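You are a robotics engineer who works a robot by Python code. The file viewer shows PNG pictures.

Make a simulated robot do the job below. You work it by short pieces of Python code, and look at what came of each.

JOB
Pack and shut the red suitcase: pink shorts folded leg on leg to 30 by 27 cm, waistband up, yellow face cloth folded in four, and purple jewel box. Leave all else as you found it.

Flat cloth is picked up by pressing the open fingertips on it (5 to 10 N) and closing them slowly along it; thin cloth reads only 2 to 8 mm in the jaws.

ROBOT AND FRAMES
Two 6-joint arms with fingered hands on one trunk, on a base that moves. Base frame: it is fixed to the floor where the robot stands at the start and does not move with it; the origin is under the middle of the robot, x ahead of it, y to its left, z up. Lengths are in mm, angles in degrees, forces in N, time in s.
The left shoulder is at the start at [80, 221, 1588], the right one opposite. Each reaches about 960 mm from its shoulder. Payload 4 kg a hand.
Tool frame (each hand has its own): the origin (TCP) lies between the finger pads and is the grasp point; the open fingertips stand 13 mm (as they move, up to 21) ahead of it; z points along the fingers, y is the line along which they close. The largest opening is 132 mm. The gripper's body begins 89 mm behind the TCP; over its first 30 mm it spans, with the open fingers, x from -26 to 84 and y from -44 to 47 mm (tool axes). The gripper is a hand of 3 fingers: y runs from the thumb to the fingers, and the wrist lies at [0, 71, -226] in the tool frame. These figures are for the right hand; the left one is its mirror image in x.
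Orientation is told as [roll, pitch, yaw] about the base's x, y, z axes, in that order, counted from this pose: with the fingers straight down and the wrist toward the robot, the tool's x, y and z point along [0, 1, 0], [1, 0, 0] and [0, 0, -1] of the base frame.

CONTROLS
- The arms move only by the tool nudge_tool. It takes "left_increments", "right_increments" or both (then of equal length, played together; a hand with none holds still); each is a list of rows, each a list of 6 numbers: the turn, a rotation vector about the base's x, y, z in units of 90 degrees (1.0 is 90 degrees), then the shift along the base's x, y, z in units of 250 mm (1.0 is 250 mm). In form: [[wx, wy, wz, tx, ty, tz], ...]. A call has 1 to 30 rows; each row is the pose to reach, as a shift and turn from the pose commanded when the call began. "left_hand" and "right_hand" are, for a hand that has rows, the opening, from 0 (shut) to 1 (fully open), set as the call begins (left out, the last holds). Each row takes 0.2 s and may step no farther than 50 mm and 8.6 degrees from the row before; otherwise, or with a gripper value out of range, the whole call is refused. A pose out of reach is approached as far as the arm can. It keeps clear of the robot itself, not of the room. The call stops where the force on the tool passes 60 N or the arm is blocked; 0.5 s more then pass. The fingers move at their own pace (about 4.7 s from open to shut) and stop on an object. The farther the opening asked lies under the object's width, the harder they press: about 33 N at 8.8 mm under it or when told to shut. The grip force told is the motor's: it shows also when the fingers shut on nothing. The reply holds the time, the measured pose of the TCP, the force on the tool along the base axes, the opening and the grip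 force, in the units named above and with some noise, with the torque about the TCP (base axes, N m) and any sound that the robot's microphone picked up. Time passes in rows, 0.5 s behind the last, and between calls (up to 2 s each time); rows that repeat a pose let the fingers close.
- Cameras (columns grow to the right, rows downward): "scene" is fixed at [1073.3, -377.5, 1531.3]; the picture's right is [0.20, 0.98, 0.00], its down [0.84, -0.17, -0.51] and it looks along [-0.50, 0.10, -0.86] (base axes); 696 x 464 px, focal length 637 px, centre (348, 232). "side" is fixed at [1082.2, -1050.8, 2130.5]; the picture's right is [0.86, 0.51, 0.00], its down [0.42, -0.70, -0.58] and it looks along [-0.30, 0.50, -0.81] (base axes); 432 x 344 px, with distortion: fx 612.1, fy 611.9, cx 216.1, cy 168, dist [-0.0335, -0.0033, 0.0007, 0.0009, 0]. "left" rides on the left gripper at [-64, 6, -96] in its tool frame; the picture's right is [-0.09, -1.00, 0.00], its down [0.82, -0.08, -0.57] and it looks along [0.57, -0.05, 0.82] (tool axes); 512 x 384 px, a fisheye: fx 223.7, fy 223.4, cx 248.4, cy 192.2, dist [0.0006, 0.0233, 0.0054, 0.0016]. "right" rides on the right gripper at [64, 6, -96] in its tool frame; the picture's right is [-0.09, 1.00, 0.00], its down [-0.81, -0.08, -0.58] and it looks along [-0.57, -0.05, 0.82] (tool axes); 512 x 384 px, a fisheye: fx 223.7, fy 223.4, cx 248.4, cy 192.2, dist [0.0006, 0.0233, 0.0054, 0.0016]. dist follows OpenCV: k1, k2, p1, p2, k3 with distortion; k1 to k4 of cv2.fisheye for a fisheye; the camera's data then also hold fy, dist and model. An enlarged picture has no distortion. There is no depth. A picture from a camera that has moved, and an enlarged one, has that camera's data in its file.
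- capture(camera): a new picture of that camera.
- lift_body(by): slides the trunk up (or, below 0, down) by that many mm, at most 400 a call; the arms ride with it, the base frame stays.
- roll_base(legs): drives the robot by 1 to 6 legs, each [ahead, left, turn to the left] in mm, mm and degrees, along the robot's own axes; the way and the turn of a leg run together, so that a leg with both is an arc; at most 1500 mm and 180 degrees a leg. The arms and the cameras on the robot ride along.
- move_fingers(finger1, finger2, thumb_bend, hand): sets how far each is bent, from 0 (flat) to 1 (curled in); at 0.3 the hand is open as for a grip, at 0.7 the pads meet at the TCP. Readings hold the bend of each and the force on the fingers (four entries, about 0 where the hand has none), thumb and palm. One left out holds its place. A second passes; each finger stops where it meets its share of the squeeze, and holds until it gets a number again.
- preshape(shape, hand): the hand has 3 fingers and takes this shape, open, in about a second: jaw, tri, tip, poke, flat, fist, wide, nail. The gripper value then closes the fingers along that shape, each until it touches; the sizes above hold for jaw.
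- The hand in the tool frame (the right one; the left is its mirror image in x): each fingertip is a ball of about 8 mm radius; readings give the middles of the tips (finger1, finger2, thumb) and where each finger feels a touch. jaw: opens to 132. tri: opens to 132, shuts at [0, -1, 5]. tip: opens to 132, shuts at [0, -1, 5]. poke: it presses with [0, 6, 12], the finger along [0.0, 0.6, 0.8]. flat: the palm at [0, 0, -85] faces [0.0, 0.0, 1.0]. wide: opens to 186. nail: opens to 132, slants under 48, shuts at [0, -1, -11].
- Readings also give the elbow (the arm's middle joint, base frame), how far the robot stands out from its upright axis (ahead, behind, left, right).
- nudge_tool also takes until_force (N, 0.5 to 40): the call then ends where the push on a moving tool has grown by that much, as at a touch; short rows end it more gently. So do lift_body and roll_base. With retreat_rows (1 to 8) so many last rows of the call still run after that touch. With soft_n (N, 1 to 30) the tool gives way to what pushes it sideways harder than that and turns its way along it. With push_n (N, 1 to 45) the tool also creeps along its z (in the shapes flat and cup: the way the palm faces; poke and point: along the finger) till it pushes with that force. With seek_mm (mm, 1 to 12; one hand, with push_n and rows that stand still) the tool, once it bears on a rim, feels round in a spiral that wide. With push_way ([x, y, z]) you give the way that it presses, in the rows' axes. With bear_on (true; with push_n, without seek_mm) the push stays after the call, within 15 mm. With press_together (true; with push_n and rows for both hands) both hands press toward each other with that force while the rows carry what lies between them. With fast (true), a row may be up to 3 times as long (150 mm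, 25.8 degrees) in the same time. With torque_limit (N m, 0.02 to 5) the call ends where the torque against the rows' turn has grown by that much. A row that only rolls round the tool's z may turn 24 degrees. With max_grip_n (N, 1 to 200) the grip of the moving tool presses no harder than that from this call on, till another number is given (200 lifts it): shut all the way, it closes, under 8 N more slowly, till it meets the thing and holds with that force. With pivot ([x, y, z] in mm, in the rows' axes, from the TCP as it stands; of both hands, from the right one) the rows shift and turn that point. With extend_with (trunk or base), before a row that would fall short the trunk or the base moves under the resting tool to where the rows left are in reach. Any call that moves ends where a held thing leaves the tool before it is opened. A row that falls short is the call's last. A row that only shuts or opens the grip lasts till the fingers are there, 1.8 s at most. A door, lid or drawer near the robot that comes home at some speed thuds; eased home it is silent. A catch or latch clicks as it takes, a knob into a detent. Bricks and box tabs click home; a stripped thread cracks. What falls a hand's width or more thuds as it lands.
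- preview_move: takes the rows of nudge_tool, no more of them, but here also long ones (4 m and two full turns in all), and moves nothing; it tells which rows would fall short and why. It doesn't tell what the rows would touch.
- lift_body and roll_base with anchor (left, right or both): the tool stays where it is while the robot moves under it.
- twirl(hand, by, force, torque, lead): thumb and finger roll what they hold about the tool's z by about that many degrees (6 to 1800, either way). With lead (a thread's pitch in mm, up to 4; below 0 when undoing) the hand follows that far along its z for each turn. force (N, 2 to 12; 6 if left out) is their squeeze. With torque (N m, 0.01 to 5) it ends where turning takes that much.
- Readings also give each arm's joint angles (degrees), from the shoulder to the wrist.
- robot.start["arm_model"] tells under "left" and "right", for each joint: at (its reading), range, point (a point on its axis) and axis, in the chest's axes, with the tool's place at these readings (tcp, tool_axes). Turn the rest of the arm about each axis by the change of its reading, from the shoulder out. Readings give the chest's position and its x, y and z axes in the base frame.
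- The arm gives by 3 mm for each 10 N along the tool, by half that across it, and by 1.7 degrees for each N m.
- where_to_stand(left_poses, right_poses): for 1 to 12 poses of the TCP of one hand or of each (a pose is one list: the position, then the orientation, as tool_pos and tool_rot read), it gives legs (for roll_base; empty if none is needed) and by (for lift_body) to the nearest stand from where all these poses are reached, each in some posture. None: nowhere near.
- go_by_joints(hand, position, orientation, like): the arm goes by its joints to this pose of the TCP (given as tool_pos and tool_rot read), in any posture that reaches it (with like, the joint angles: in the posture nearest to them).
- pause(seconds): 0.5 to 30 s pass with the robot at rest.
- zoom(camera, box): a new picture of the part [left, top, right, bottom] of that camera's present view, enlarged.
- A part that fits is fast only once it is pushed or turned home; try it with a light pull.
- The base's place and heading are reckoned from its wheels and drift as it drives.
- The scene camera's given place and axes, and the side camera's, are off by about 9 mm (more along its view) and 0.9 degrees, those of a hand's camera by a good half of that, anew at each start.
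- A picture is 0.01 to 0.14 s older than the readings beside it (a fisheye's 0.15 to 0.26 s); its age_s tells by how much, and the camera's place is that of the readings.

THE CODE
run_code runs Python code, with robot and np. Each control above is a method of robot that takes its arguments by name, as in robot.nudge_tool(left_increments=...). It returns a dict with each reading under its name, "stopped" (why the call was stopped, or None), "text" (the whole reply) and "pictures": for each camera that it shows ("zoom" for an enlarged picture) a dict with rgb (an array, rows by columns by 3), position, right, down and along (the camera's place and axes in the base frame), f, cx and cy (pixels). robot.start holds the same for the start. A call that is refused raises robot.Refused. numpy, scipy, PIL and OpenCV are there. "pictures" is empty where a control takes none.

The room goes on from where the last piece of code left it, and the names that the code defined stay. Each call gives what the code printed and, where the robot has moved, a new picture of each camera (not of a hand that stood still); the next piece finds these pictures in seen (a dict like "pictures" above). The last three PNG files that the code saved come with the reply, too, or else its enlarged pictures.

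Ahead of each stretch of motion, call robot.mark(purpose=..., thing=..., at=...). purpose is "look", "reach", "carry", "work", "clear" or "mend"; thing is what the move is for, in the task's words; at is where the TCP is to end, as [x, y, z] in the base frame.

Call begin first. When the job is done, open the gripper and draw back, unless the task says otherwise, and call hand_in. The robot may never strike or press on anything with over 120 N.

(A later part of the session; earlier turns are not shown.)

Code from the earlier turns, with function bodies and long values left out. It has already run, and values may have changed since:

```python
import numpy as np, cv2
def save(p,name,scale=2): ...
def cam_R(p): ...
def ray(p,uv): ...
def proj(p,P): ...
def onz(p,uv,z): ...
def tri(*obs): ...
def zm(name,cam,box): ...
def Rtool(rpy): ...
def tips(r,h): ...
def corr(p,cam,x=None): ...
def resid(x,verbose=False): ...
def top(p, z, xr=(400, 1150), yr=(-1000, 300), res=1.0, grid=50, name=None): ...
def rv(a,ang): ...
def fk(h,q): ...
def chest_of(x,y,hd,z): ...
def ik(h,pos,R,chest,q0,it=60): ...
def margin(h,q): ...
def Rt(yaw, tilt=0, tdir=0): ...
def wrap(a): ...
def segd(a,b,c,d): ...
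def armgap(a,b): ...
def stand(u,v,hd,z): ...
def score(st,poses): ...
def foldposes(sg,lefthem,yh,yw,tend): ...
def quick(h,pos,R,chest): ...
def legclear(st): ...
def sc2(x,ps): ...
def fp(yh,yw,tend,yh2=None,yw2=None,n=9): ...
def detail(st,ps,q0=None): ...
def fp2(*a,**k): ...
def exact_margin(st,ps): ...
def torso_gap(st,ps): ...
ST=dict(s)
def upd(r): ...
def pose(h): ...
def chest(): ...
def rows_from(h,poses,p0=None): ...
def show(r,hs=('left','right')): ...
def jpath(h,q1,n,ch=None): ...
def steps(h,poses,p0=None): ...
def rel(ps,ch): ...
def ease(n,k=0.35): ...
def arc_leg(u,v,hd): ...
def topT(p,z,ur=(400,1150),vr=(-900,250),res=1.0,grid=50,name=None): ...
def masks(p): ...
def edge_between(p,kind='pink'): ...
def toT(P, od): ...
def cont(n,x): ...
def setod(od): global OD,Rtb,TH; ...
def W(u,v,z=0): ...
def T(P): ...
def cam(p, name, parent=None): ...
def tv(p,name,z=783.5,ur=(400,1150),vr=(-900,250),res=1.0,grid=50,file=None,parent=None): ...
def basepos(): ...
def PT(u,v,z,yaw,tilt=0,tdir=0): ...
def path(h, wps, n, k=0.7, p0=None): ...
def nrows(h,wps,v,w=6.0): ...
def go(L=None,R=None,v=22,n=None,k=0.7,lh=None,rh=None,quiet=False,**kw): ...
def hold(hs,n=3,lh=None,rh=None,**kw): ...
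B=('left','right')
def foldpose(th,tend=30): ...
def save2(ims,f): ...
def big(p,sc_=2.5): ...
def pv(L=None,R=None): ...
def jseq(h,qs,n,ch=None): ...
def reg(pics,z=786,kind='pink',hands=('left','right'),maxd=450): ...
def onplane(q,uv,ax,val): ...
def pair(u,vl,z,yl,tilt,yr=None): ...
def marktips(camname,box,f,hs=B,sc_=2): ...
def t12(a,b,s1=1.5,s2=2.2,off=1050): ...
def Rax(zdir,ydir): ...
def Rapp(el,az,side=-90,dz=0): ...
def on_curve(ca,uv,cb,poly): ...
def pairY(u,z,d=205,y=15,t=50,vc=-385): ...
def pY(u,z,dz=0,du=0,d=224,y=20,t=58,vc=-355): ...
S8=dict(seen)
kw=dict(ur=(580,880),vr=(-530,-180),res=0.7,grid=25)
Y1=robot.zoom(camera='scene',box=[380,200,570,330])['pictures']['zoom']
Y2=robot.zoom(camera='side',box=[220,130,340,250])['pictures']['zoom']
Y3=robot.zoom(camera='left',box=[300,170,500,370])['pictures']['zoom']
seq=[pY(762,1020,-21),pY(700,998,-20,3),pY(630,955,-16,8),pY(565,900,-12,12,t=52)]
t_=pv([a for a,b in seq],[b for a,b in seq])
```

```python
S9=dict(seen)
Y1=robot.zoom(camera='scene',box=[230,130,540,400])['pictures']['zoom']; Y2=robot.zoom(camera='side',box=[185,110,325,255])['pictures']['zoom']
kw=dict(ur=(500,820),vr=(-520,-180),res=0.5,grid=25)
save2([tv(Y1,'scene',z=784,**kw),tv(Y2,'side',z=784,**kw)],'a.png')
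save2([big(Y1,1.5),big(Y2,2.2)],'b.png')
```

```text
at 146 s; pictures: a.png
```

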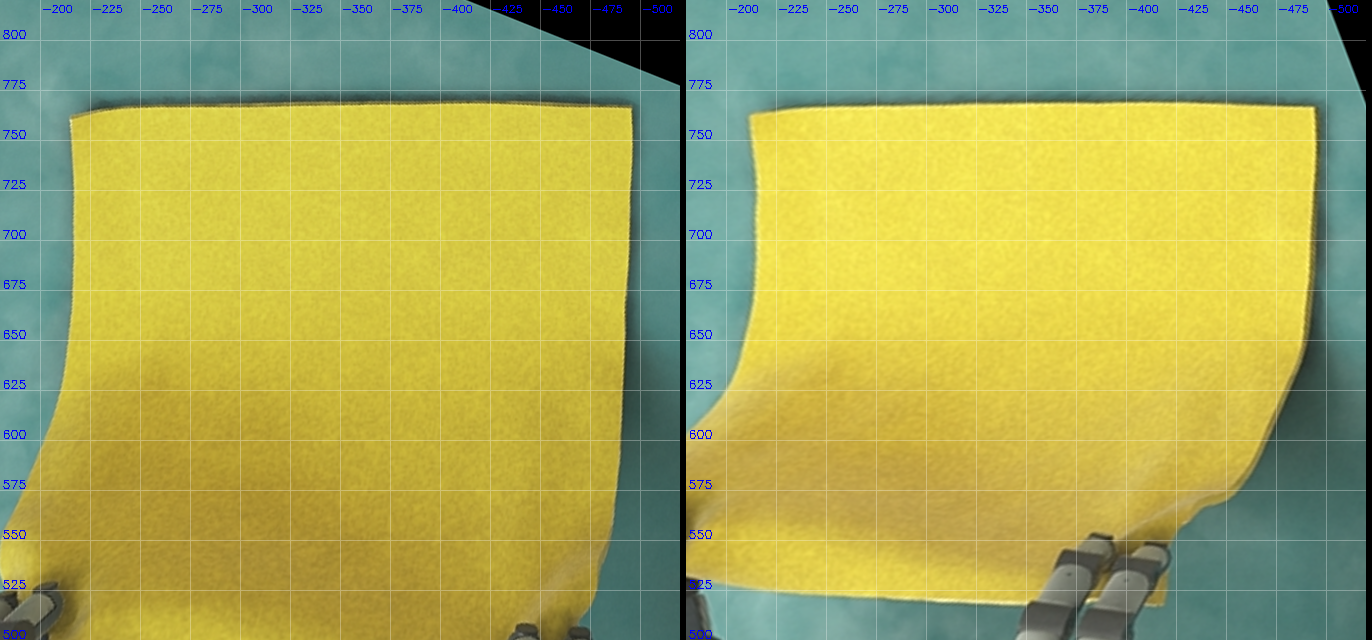

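```python
seq=[pY(610,884,-12,2,t=46,vc=-356),pY(680,860,-11,-9,t=34,vc=-357),pY(722,828,-6,-17,t=25,vc=-357,d=226),pY(735,809,0,-20,t=21,vc=-357,d=226)]
detail(basepos(),seq,{h:ST[h+'_joint angles'] for h in B}); t_=pv([a for a,b in seq],[b for a,b in seq]); print(t_)
if t_.startswith('every row'): r=go(L=[a for a,b in seq],R=[b for a,b in seq],n=14,k=0.6)
Y1=robot.zoom(camera='scene',box=[250,190,560,410])['pictures']['zoom']; Y2=robot.zoom(camera='side',box=[210,130,335,255])['pictures']['zoom']
save2([big(Y1,1.5),big(Y2,2.2)],'b.png')
Y3=robot.zoom(camera='left',box=[170,60,400,290])['pictures']['zoom']; Y4=robot.zoom(camera='right',box=[110,60,340,290])['pictures']['zoom']; save2([big(Y3,1.4),big(Y4,1.4)],'c.png')
```

```text
l e0 re 240 elz1076 q[-10 -12 109  11 -87  25] r e0 re 240 elz1075 q[-22 -10 109   9 -87  37] gap 224
 l e0 re 167 elz1079 q[ -8   3  92  13 -98  25] r e0 re 160 elz1083 q[-16   6  90  14 -97  34] gap 224
 l e0 re 103 elz1098 q[  -7   15   74   14 -101   24] r e0 re  87 elz1109 q[-13  19  69  16 -98  32] gap 227
 l e0 re  75 elz1111 q[  -6   20   65   15 -101   24] r e0 re  54 elz1128 q[-12  25  57  16 -96  30] gap 227
every row is in reach
t 149.6 stopped: None | base [192.9, -367.2, 9.8] chest z 1450.5
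  left T [ 715.  -244.   808.8] rot [-7.5, -19.8, 30.6] F [1.2, -1.7, 1.4] open 2.6 grip 33.0 ff [0.1, 0.0, 0.1, 0.0, 0.0, 0.1] tips [[-12.5, 5.8, 3.3], [12.4, 3.0, 2.8], [-0.7, -9.3, 1.6]] q [-6.7, 18.4, 0.0, 67.5, 14.7, -101.1, 24.5]
  right T [ 735.6 -470.   809.5] rot [7.9, -19.9, -12.2] F [-0.3, 1.1, -0.1] open 0.0 grip 33.4 ff [0.0, 0.1, 0.0, 0.1, 0.0, 0.0] tips [[12.6, 3.2, 6.1], [-11.8, 4.6, 5.7], [0.1, -7.1, 3.5]] q [-12.1, 23.1, 0.0, 60.6, 16.4, -96.9, 30.3]
at 150 s; pictures: scene, right, left, side, c.png
```

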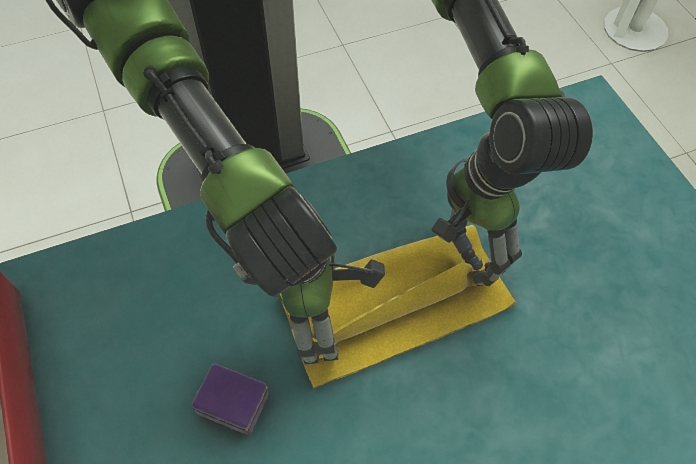

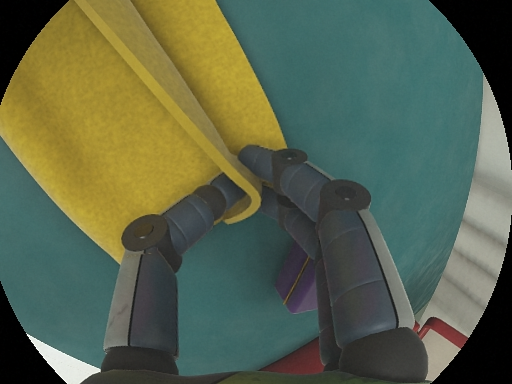

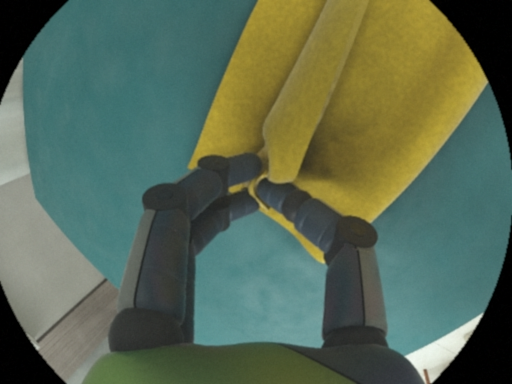

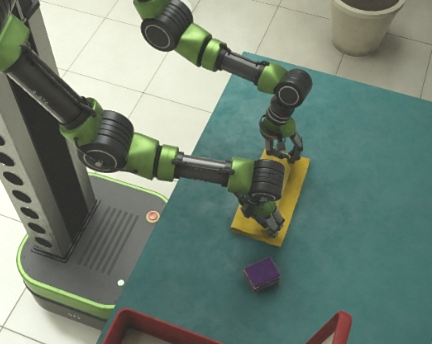

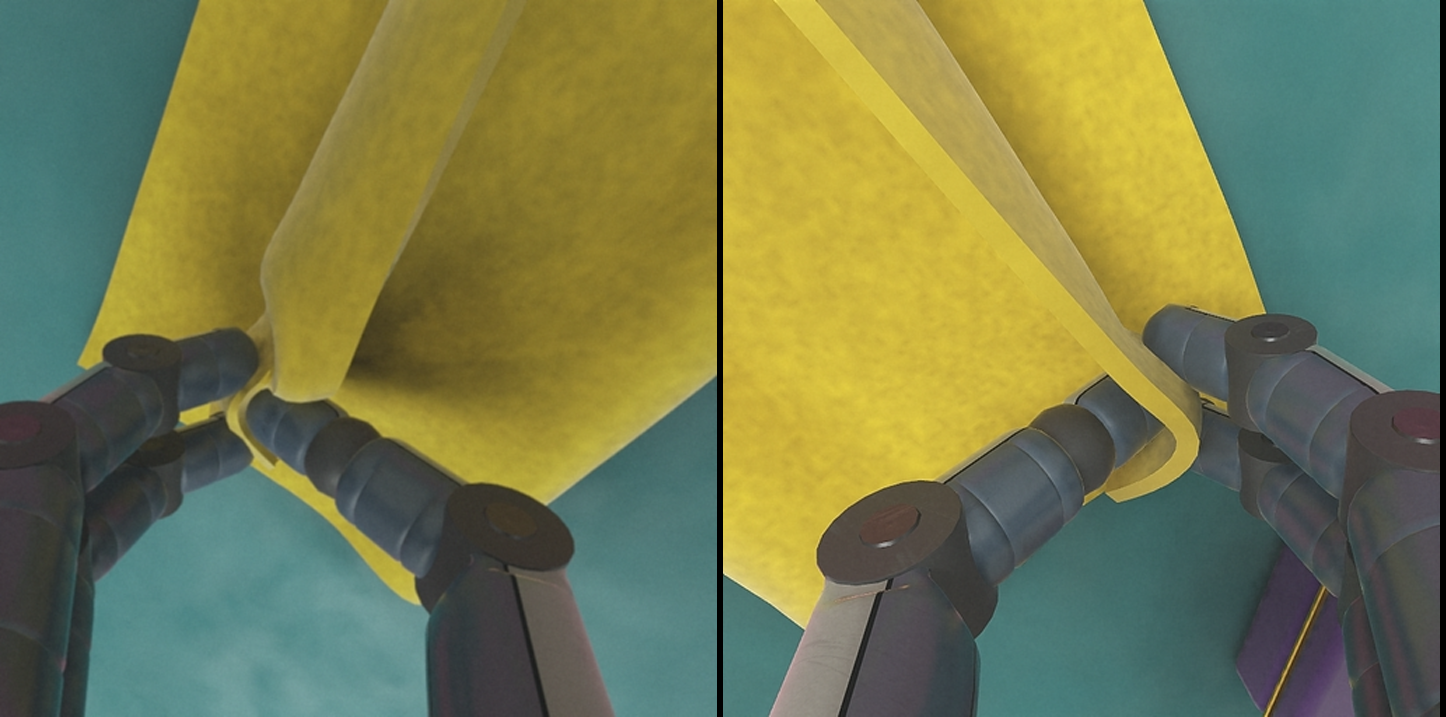

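```python
kw=dict(ur=(590,810),vr=(-530,-180),res=0.5,grid=25)
save2([tv(Y1,'scene',z=790,**kw),tv(Y2,'side',z=790,**kw)],'a.png')
save2([big(Y1,1.5),big(Y2,2.2)],'b.png')
kw=dict(ur=(590,810),vr=(-530,-180),res=0.5,grid=25)
save2([tv(seen['left'],'left',z=790,**kw),tv(seen['right'],'right',z=790,**kw)],'d.png')
```

```text
at 150 s; pictures: a.png, d.png
```

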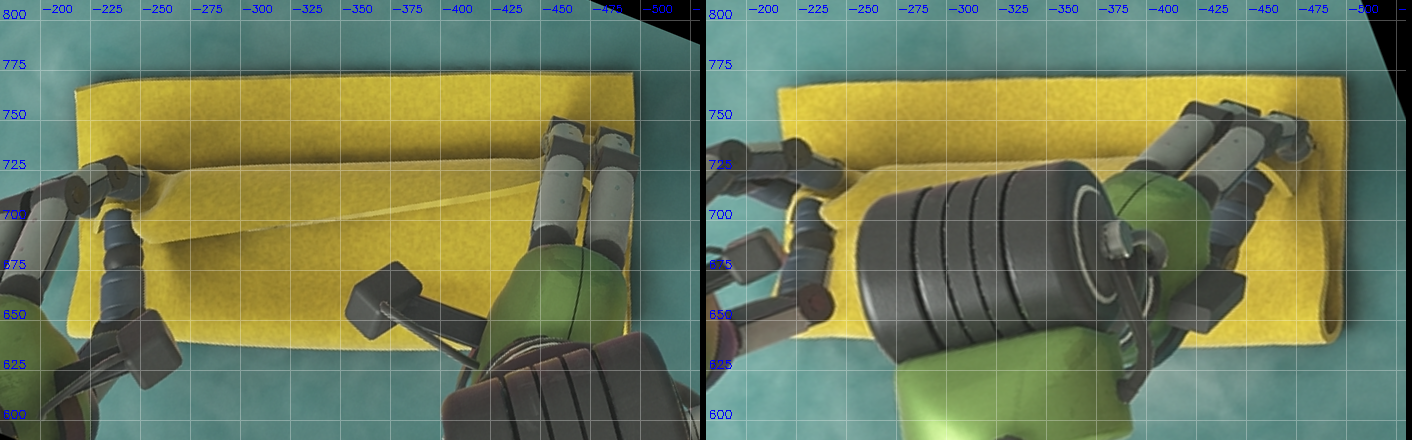

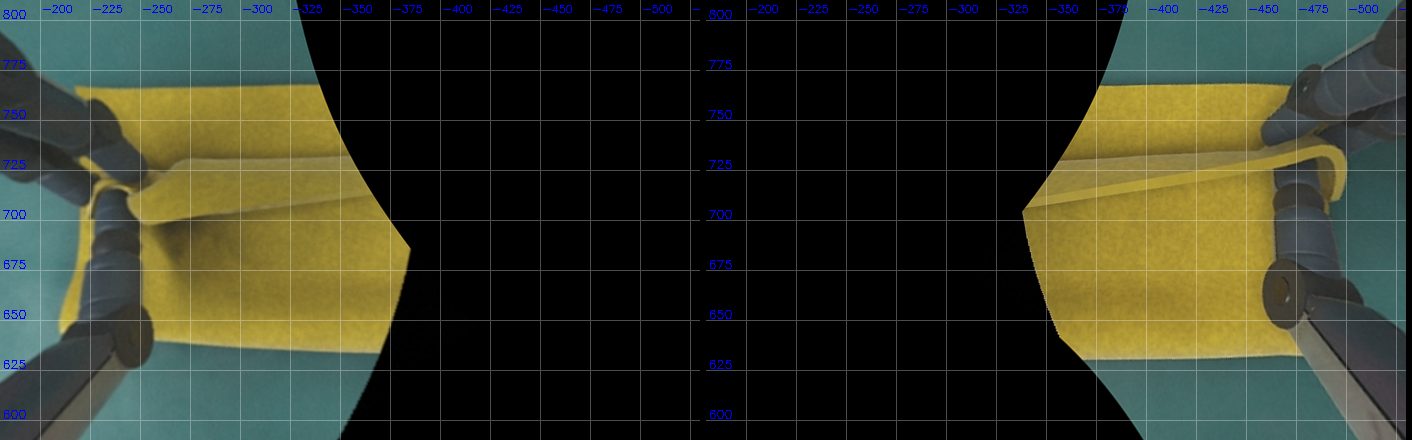

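```python
robot.mark(purpose='clear',thing='yellow face cloth',at=pY(790,870)[0][0].tolist())
a,b=pY(735,810,0,-27,t=21,vc=-357,d=226)
r=go(L=[a],R=[b],n=2,quiet=True)
a,b=pY(742,815,0,-27,t=22,vc=-357,d=226)
r=go(L=[a],R=[b],n=4,lh=0.22,rh=0.22)
seq=[pY(765,817,0,-15,t=24,vc=-357,d=226),pY(790,822,0,-8,t=28,vc=-357,d=226),pY(800,870,0,-8,t=32,vc=-357,d=230)]
t_=pv([a for a,b in seq],[b for a,b in seq]); print(t_)
if t_.startswith('every row'): r=go(L=[a for a,b in seq],R=[b for a,b in seq],n=9,k=0.5)
```

```text
t 151.7 stopped: None | base [192.9, -367.1, 9.8] chest z 1450.5
  left T [ 715.  -244.2  814.8] rot [-7.8, -20.1, 30.7] F [0.7, 0.0, 0.5] open 29.0 grip 0.1 ff [0.0, 0.0, 0.1, 0.0, 0.0, 0.0] tips [[-11.6, 21.9, 5.0], [11.6, 22.5, 5.0], [0.5, -22.5, 3.9]] q [-6.7, 18.0, 0.0, 69.1, 14.8, -101.9, 24.6]
  right T [ 742.  -470.2  815.4] rot [7.7, -20.7, -11.8] F [-0.2, -0.4, -0.6] open 28.7 grip 0.1 ff [0.0, 0.0, 0.1, 0.1, 0.0, 0.1] tips [[11.5, 23.3, 5.4], [-12.4, 22.9, 6.6], [-0.5, -24.5, 4.4]] q [-12.1, 23.7, 0.0, 60.7, 15.8, -97.1, 30.0]
every row is in reach
t 154.2 stopped: None | base [192.9, -367.2, 9.8] chest z 1450.5
  left T [ 792.  -242.   870.1] rot [-12.2, -29.9, 32.6] F [1.5, -0.3, 0.7] open 29.8 grip 0.0 ff [0.0, 0.0, 0.0, 0.1, 0.0, 0.0] tips [[-11.6, 21.9, 5.0], [11.7, 21.4, 4.9], [-0.1, -23.8, 4.2]] q [-6.1, 23.2, 0.0, 69.4, 13.4, -97.2, 22.8]
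  right T [ 800.4 -472.3  869.6] rot [12.3, -29.7, -14.2] F [0.1, -0.8, -1.2] open 28.7 grip 0.0 ff [0.0, 0.0, 0.0, 0.0, 0.1, 0.0] tips [[11.5, 23.3, 5.4], [-12.4, 22.9, 6.6], [-0.5, -24.5, 4.4]] q [-11.4, 25.6, 0.0, 65.6, 14.0, -94.3, 29.0]
at 154 s; pictures: scene, right, left, side
```

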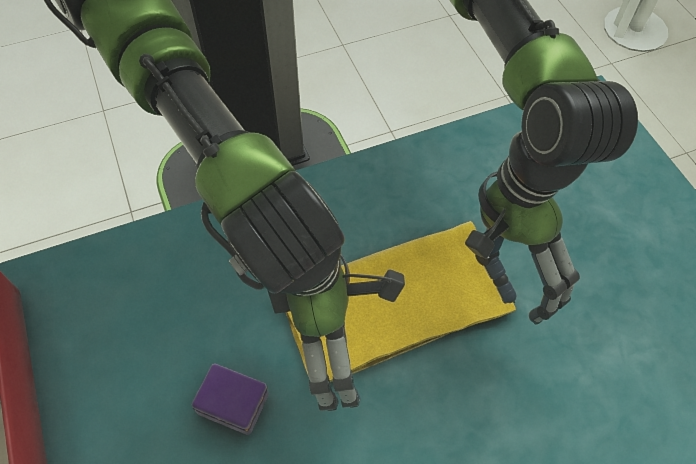

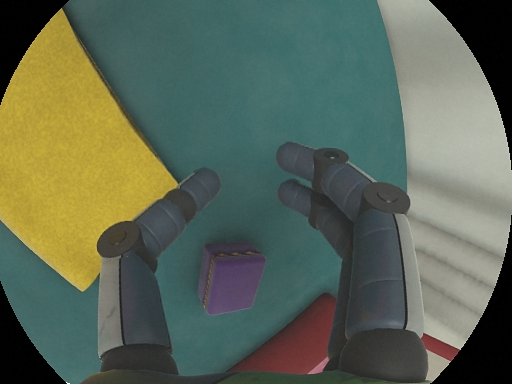

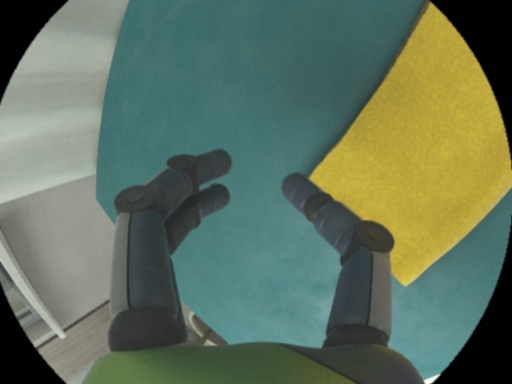

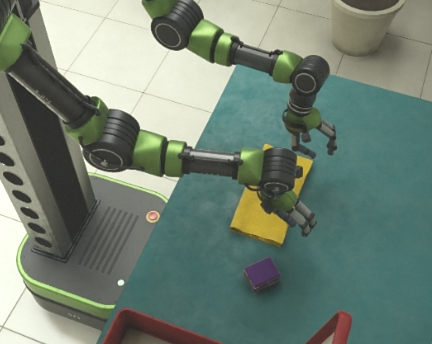

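```python
Y1=robot.zoom(camera='scene',box=[250,190,560,410])['pictures']['zoom']; Y2=robot.zoom(camera='side',box=[210,130,335,255])['pictures']['zoom']
kw=dict(ur=(600,810),vr=(-530,-180),res=0.5,grid=25)
A_=np.hstack([tv(Y1,'scene',z=789,**kw),tv(Y2,'side',z=789,**kw)]); B_=np.hstack([tv(seen['left'],'left',z=789,**kw),tv(seen['right'],'right',z=789,**kw)])
save2([np.vstack([A_,B_])],'a.png')
J1=robot.zoom(camera='scene',box=[170,350,290,445])['pictures']['zoom']; J2=robot.zoom(camera='side',box=[230,245,300,305])['pictures']['zoom']
save2([big(J1,1.3),big(J2,1.8)],'j.png')
c1,c2=cam(J1,'scene'),cam(J2,'side')
for n,a,b in(('band right-front',(218,371),(1194,446)),('band far',(565,511),(1456,328))): print(n,t12(a,b,1.3,1.8,911))
print('band near',onz(c2,[((1085-911)/1.8,258/1.8)],808).round(1),'band left',onz(c1,[(690/1.3,237/1.3)],808).round(1))
print('top',t12((352,90),(1093,236),1.3,1.8,911),t12((680,215),(1342,122),1.3,1.8,911))
```

```text
band right-front (array([ 750.2, -631.9,  807.4]), [0.4, 0.4])
band far (array([ 796.2, -582.2,  805. ]), [0.1, 0.1])
band near [[ 711.7 -597.   808. ]] band left [[ 758.9 -546.4  808. ]]
top (array([ 712.7, -595. ,  816.2]), [0.1, 0.1]) (array([ 756.7, -546.9,  815.1]), [0.0, 0.0])
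at 154 s; pictures: a.png, j.png
```

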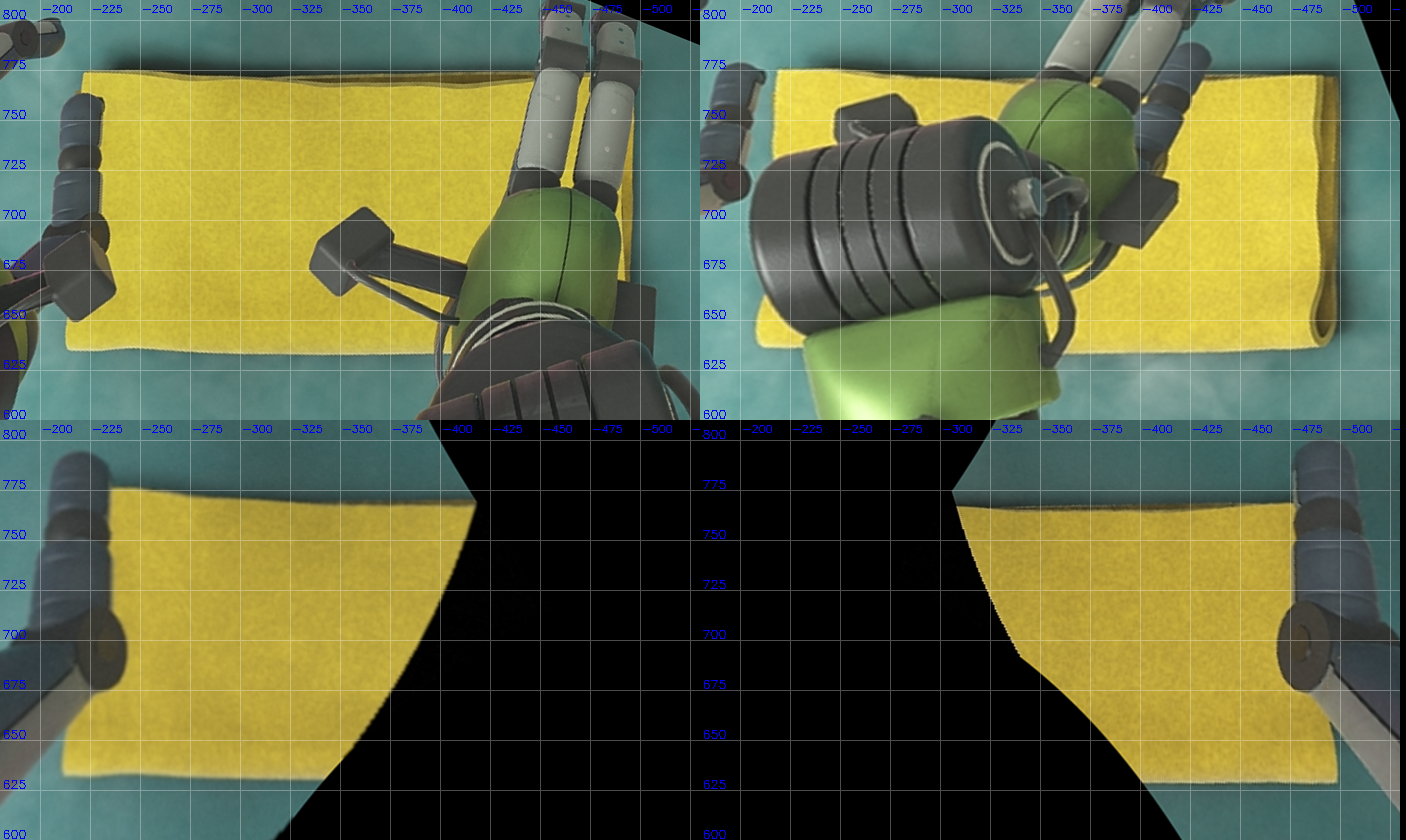

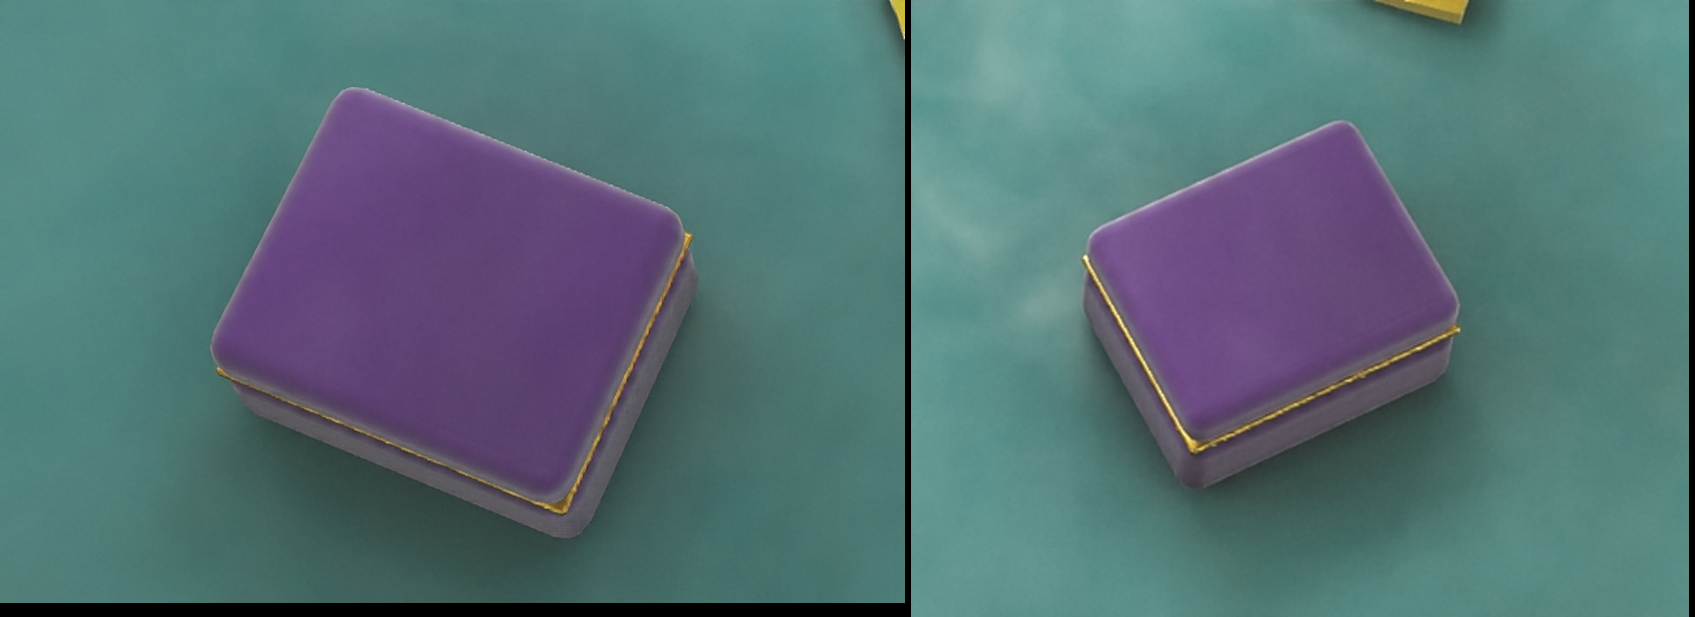

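```python
Lw=[PT(750,-295,885,55,18,180),PT(700,-356,860,88,2,180),PT(699,-356,810,90)]
Rw=[PT(778,-540,900,-75,16,180),PT(754,-589,870,-130,1,180),PT(754,-589,803,-133)]
pl,pr=path('left',Lw,22),path('right',Rw,22); print(steps('left',pl),steps('right',pr))
detail(basepos(),list(zip(pl,pr))[1::4],{h:ST[h+'_joint angles'] for h in B}); t_=pv(pl,pr); print(t_)
```

```text
(np.float64(15.1), np.float64(5.3)) (np.float64(19.8), np.float64(8.0))
 l e0 re  83 elz1125 q[ -6  24  68  15 -97  26] r e0 re  73 elz1134 q[-10  27  64  17 -94  33] gap 232
 l e0 re  89 elz1125 q[ -7  24  70  23 -99  41] r e0 re  85 elz1131 q[ -6  26  68  27 -96  50] gap 236
 l e0 re  96 elz1120 q[ -8  23  72  33 -97  61] r e0 re  96 elz1124 q[  0  24  72  38 -91  73] gap 247
 l e0 re 101 elz1114 q[-12  21  74  37 -90  85] r e0 re 109 elz1113 q[  3  20  76  38 -81  99] gap 236
 l e0 re  90 elz1113 q[-14  21  70  39 -82  98] r e0 re 102 elz1110 q[  4  19  74  33 -69 121] gap 239
 l e0 re  60 elz1120 q[-14  23  59  40 -76  95] r e0 re  63 elz1116 q[  4  21  60  35 -59 117] gap 240
every row is in reach
at 154 s; pictures: scene, side
```

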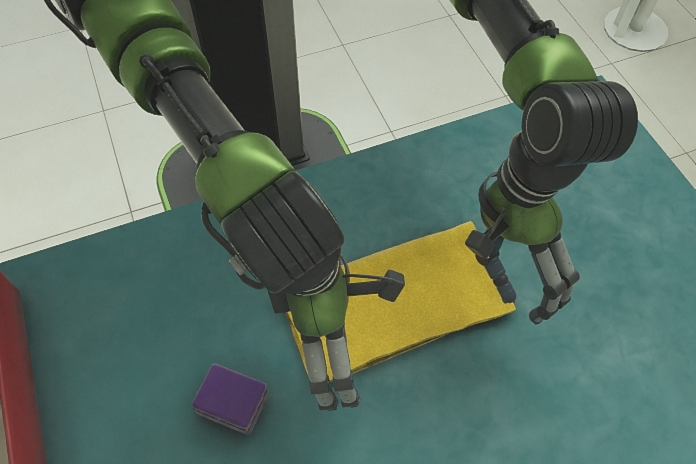

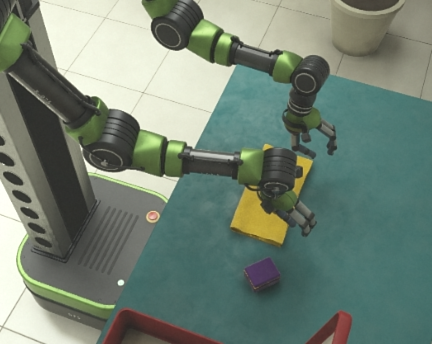

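```python
robot.mark(purpose='reach',thing='yellow face cloth',at=Lw[-1][0].tolist())
r=go(L=Lw,R=Rw,n=22,lh=0.45,rh=0.73)
if r['stopped'] is None: r=hold(('left',),7,push_n=8)
```

```text
t 159.5 stopped: None | base [192.9, -367.1, 9.8] chest z 1450.5
  left T [ 699.  -355.8  810.5] rot [-0.1, -0.3, 99.0] F [-0.1, 0.1, 1.0] open 59.2 grip 0.0 ff [0.0, 0.1, 0.1, 0.0, 0.0, 0.0] tips [[-11.8, 37.6, 4.5], [12.2, 37.2, 5.6], [0.3, -39.2, 4.6]] q [-14.1, 21.5, 0.0, 61.8, 39.7, -76.3, 95.7]
  right T [ 754.1 -589.1  802.9] rot [-0.1, -0.2, -123.8] F [0.0, -0.6, -0.3] open 97.8 grip 0.0 ff [0.0, 0.0, 0.0, 0.1, 0.1, 0.1] tips [[11.6, 55.4, 6.0], [-11.5, 55.6, 4.9], [0.1, -56.8, 4.9]] q [4.1, 19.9, 0.0, 63.0, 34.8, -59.9, 117.9]
t 161.2 stopped: None | base [192.9, -367.1, 9.8] chest z 1450.5
  left T [ 699.  -356.3  799.9] rot [-0.2, -0.3, 99.0] F [-0.2, 0.0, 5.4] open 59.2 grip 0.0 ff [0.0, 0.0, 0.0, 0.1, 0.0, 0.0] tips [[-11.8, 37.6, 4.5], [12.6, 37.2, 4.3], [0.3, -39.2, 4.6]] q [-14.1, 22.1, 0.0, 59.1, 40.1, -74.5, 94.3]
at 161 s; pictures: scene, right, left, side
```

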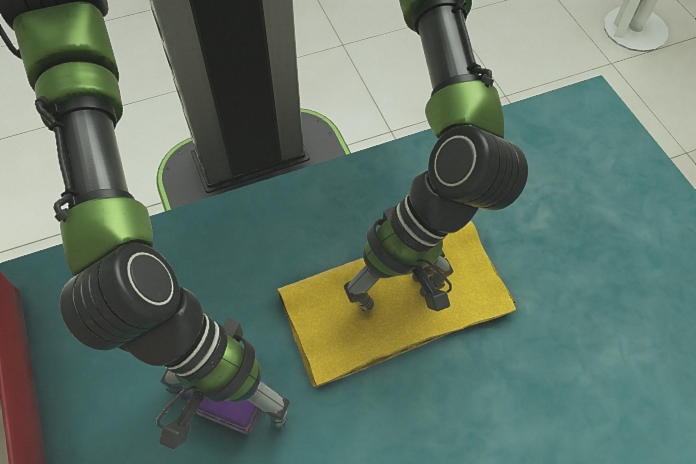

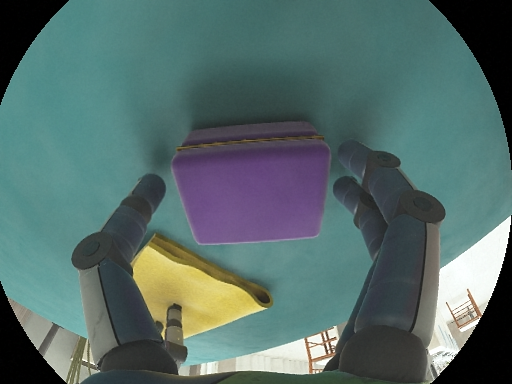

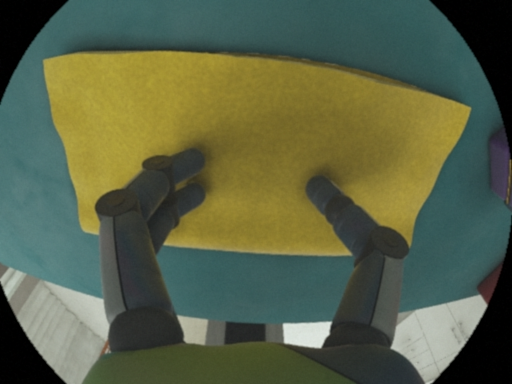

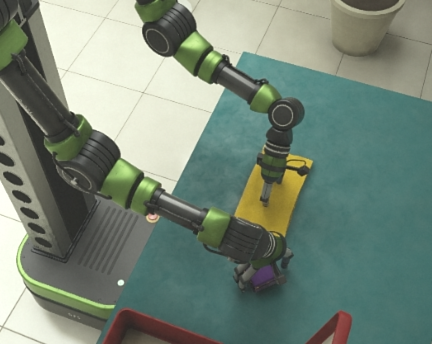

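```python
r=hold(('left',),2,push_n=8)
r=hold(('left',),5,lh=0,push_n=8)
robot.mark(purpose='reach',thing='purple jewel box',at=Rw[-1][0].tolist())
r=hold(('right',),3,rh=0.3,max_grip_n=12)
```

```text
t 162.1 stopped: None | base [192.9, -367.1, 9.8] chest z 1450.5
  left T [ 699.1 -356.5  799.7] rot [-0.2, -0.4, 99.0] F [-0.7, -0.3, 7.2] open 59.0 grip 0.1 ff [0.1, 0.0, 0.0, 0.1, 0.0, 0.0] tips [[-12.7, 37.8, 4.9], [11.8, 39.0, 6.4], [0.3, -39.2, 4.6]] q [-14.2, 22.2, 0.0, 58.8, 40.1, -74.4, 94.3]
t 166.1 stopped: None | base [192.9, -367.2, 9.8] chest z 1450.5
  left T [ 699.8 -356.3  799.1] rot [-0.2, -0.3, 99.0] F [0.0, 0.0, 7.2] open 9.0 grip 32.9 ff [0.0, 0.1, 0.0, 0.0, 0.0, 0.0] tips [[-12.7, 7.0, 3.8], [12.2, 7.2, 3.8], [0.2, -15.0, 3.2]] q [-14.1, 22.3, 0.0, 58.6, 40.2, -74.3, 94.1]
t 167.7 stopped: None | base [192.9, -367.1, 9.8] chest z 1450.5
  right T [ 754.2 -588.2  803.1] rot [-0.1, -0.2, -123.8] F [-0.2, -0.1, 0.3] open 64.1 grip 11.9 ff [5.7, 6.4, 0.0, 0.0, 12.1, 0.0] tips [[12.1, 40.2, 5.0], [-11.5, 40.3, 5.0], [0.9, -40.4, 4.1]] q [4.0, 20.0, 0.0, 62.8, 34.8, -59.8, 117.9]
at 168 s; pictures: scene, right, left, side
```

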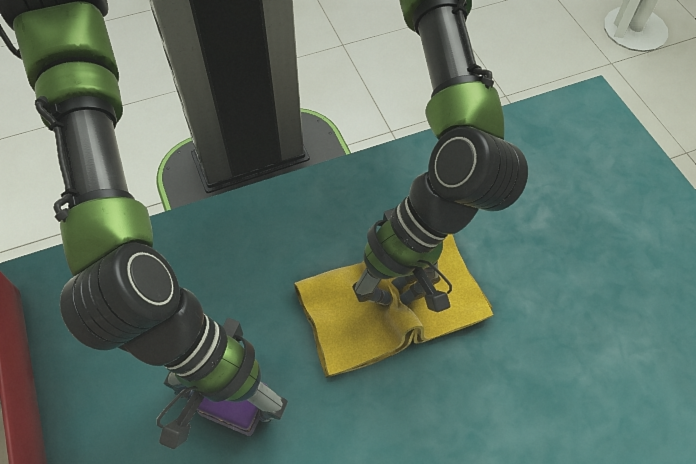

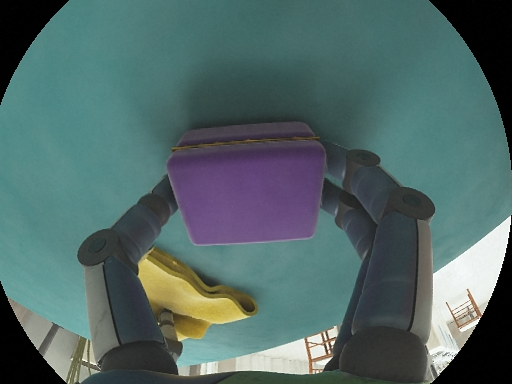

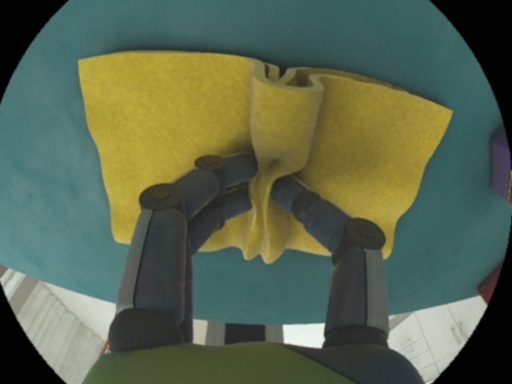

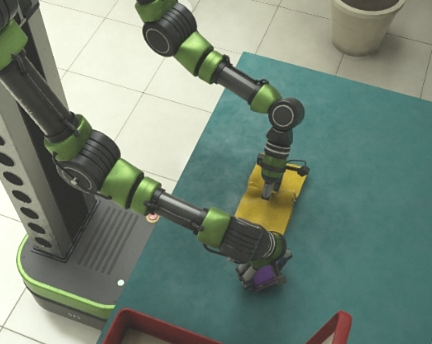

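```python
robot.mark(purpose='carry',thing='yellow face cloth',at=W(700,-897,812).tolist())
Lw=[PT(700,-356,900,90),PT(698,-345,975,88,8,180)]; Rw=[PT(752,-589,890,-133),PT(700,-600,965,-133)]
t_=pv(Lw,Rw); print(t_)
if t_.startswith('every row'): r=go(L=Lw,R=Rw,n=11)
```

```text
every row is in reach
t 170.5 stopped: None | base [192.9, -367.1, 9.8] chest z 1450.4
  left T [ 696.9 -344.6  971.5] rot [-7.7, -0.2, 97.2] F [0.7, -0.5, 0.0] open 9.0 grip 33.4 ff [0.0, 0.0, 0.0, 0.0, 0.0, 0.0] tips [[-12.7, 7.0, 3.8], [11.8, 6.2, 3.5], [0.2, -15.0, 3.2]] q [-13.4, 16.8, 0.0, 95.4, 37.8, -94.7, 107.0]
  right T [ 699.5 -600.1  964.7] rot [-0.1, -0.2, -123.8] F [0.4, -0.5, -1.2] open 64.1 grip 12.1 ff [5.8, 6.3, 0.0, 0.1, 12.1, 0.1] tips [[12.1, 40.2, 5.0], [-11.5, 40.3, 5.0], [0.9, -40.4, 4.1]] q [6.0, 12.0, 0.0, 101.3, 30.5, -86.8, 133.3]
at 171 s; pictures: scene, right, left, side
```

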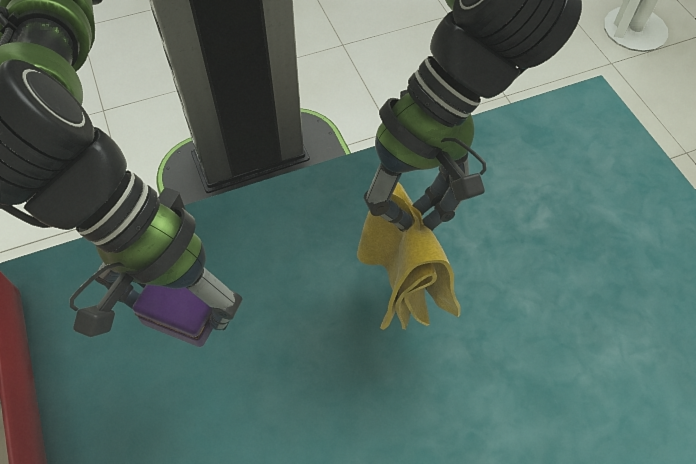

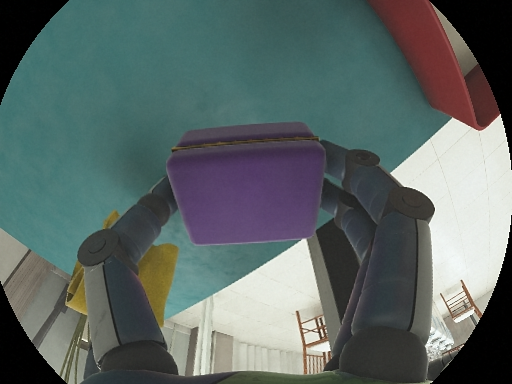

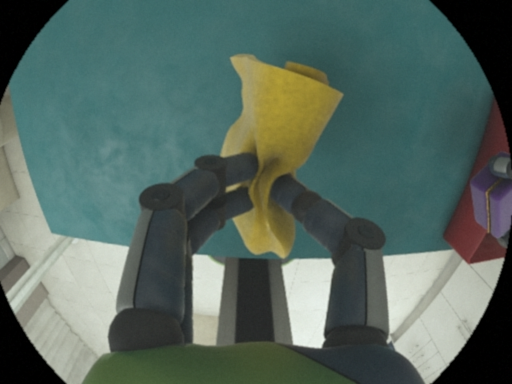

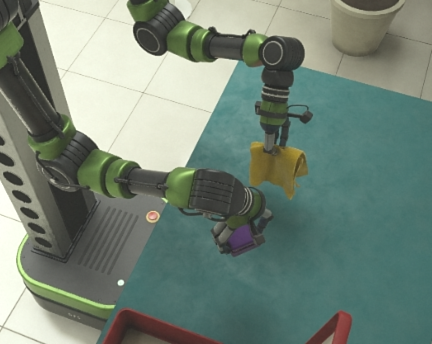

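```python
Y1=robot.zoom(camera='scene',box=[330,170,500,345])['pictures']['zoom']; Y2=robot.zoom(camera='side',box=[235,125,325,210])['pictures']['zoom']
save2([big(Y1,1.5),big(Y2,2.2)],'k.png')
Y3=robot.zoom(camera='left',box=[170,40,390,270])['pictures']['zoom']; save2([big(Y3,1.5)],'l.png')
```

```text
at 172 s; pictures: l.png
```

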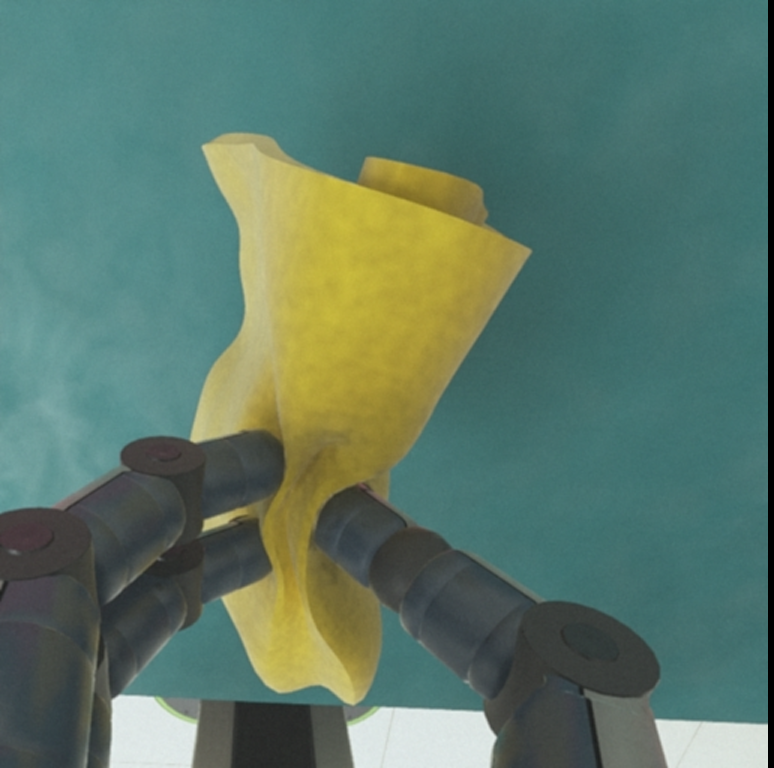

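View /workdir/runs/start0/k.png

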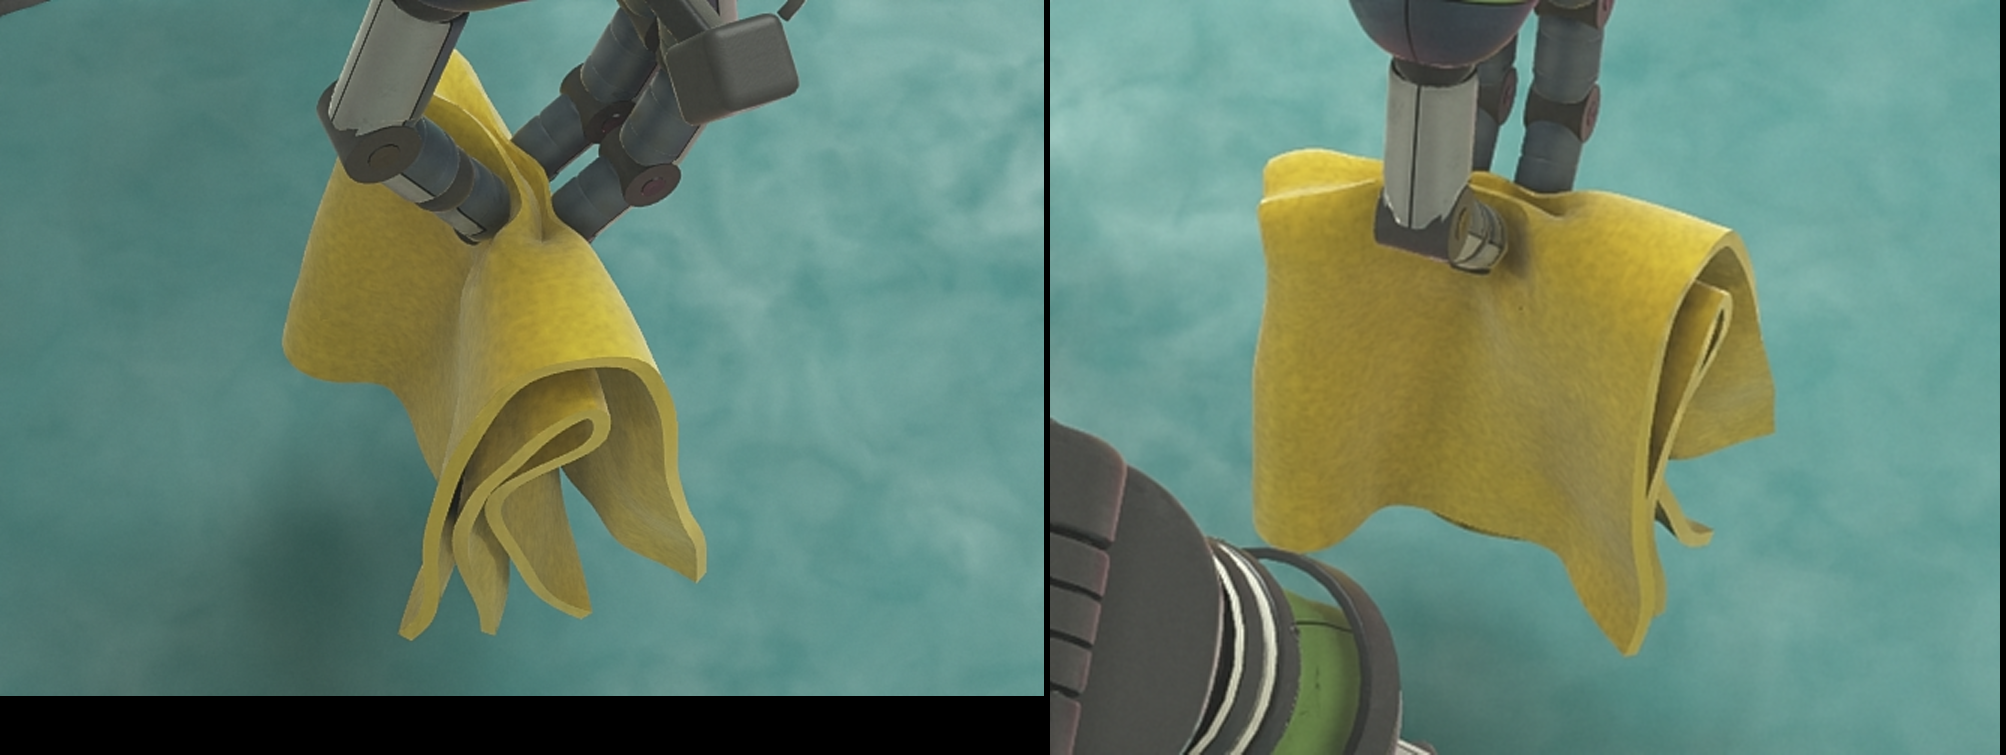

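```python
Lw=[PT(695,-360,1010,50,38,180),PT(690,-378,1030,0,55,180)]
pl=path('left',Lw,16); detail(basepos(),[(p,pose('right')) for p in pl[1::3]+pl[-1:]],{h:ST[h+'_joint angles'] for h in B}); t_=pv(pl); print(t_,steps('left',pl))
```

```text
l e0 re 185 elz1103 q[-14  17  96  36 -96 102] r e0 re 199 elz1094 q[  6  13 100  30 -86 133] gap 252
 l e0 re 214 elz1095 q[-17  14 103  31 -98  87] r e0 re 199 elz1094 q[  6  13 100  30 -86 133] gap 246
 l e0 re 243 elz1087 q[-20   9 109  24 -99  66] r e0 re 199 elz1094 q[  6  13 100  30 -86 133] gap 240
 l e0 re 249 elz1087 q[ -26    9  110    9 -105   48] r e0 re 199 elz1094 q[  6  13 100  30 -86 133] gap 231
 l e0 re 252 elz1085 q[ -30    8  111   -3 -106   33] r e0 re 199 elz1094 q[  6  13 100  30 -86 133] gap 225
 l e0 re 253 elz1084 q[ -32    8  111   -8 -106   28] r e0 re 199 elz1094 q[  6  13 100  30 -86 133] gap 222
every row is in reach (np.float64(6.5), np.float64(8.5))
at 172 s; pictures: scene, side
```

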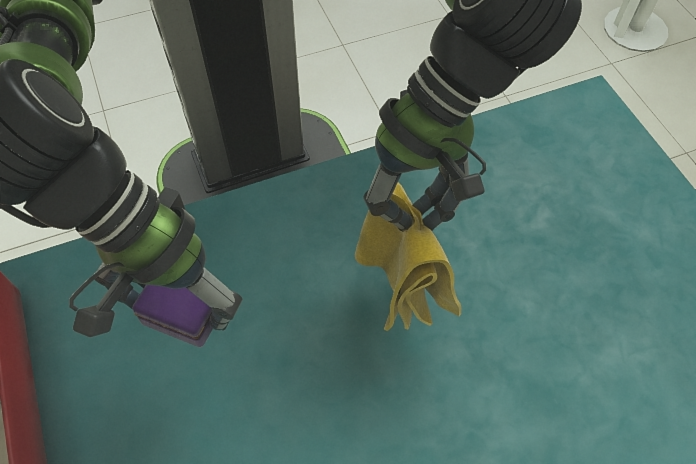

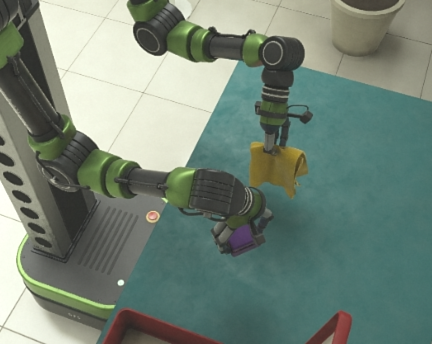

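```python
r=go(L=Lw,n=17)
if r['stopped'] is None:
    leg=arc_leg(140,-915,0.0); print(leg)
    r=upd(robot.roll_base(legs=[leg])); show(r); print(basepos().round(1))
```

```text
t 176.3 stopped: None | base [192.9, -367.1, 9.8] chest z 1450.5
  left T [ 689.9 -378.4 1029.9] rot [-0.1, -54.7, 9.4] F [1.8, 0.3, 0.4] open 9.8 grip 33.0 ff [0.0, 0.1, 0.0, 0.1, 0.0, 0.1] tips [[-12.1, 7.1, 4.7], [11.8, 6.2, 3.5], [-0.1, -12.8, 2.3]] q [-32.1, 7.2, 0.0, 112.3, -7.9, -106.6, 28.3]
[13.122219927594918, -522.5562953993297, -0.5413848678822718]
t 179.7 stopped: None | base [289.8, -872.8, 8.8] chest z 1450.5
  left T [ 704.  -905.5 1030. ] rot [-0.2, -54.7, 8.5] F [2.0, 0.0, 0.8] open 9.8 grip 32.8 ff [0.0, 0.0, 0.0, 0.0, 0.0, 0.1] tips [[-12.1, 7.1, 4.7], [11.8, 6.2, 3.5], [-0.1, -12.8, 2.3]] q [-32.1, 7.3, 0.0, 112.3, -8.0, -106.6, 28.4]
  right T [  709.8 -1127.5   965.6] rot [0.0, -0.3, -124.7] F [-0.2, -1.0, -1.0] open 64.2 grip 12.8 ff [5.4, 6.3, 0.0, 0.1, 11.7, 0.0] tips [[12.1, 40.2, 5.0], [-12.3, 38.3, 5.2], [0.0, -42.3, 4.4]] q [5.9, 12.1, 0.0, 101.3, 30.5, -86.8, 133.3]
[ 1.3870e+02 -9.0720e+02 -5.0000e-01  1.4505e+03]
at 180 s; pictures: scene, right, left, side
```

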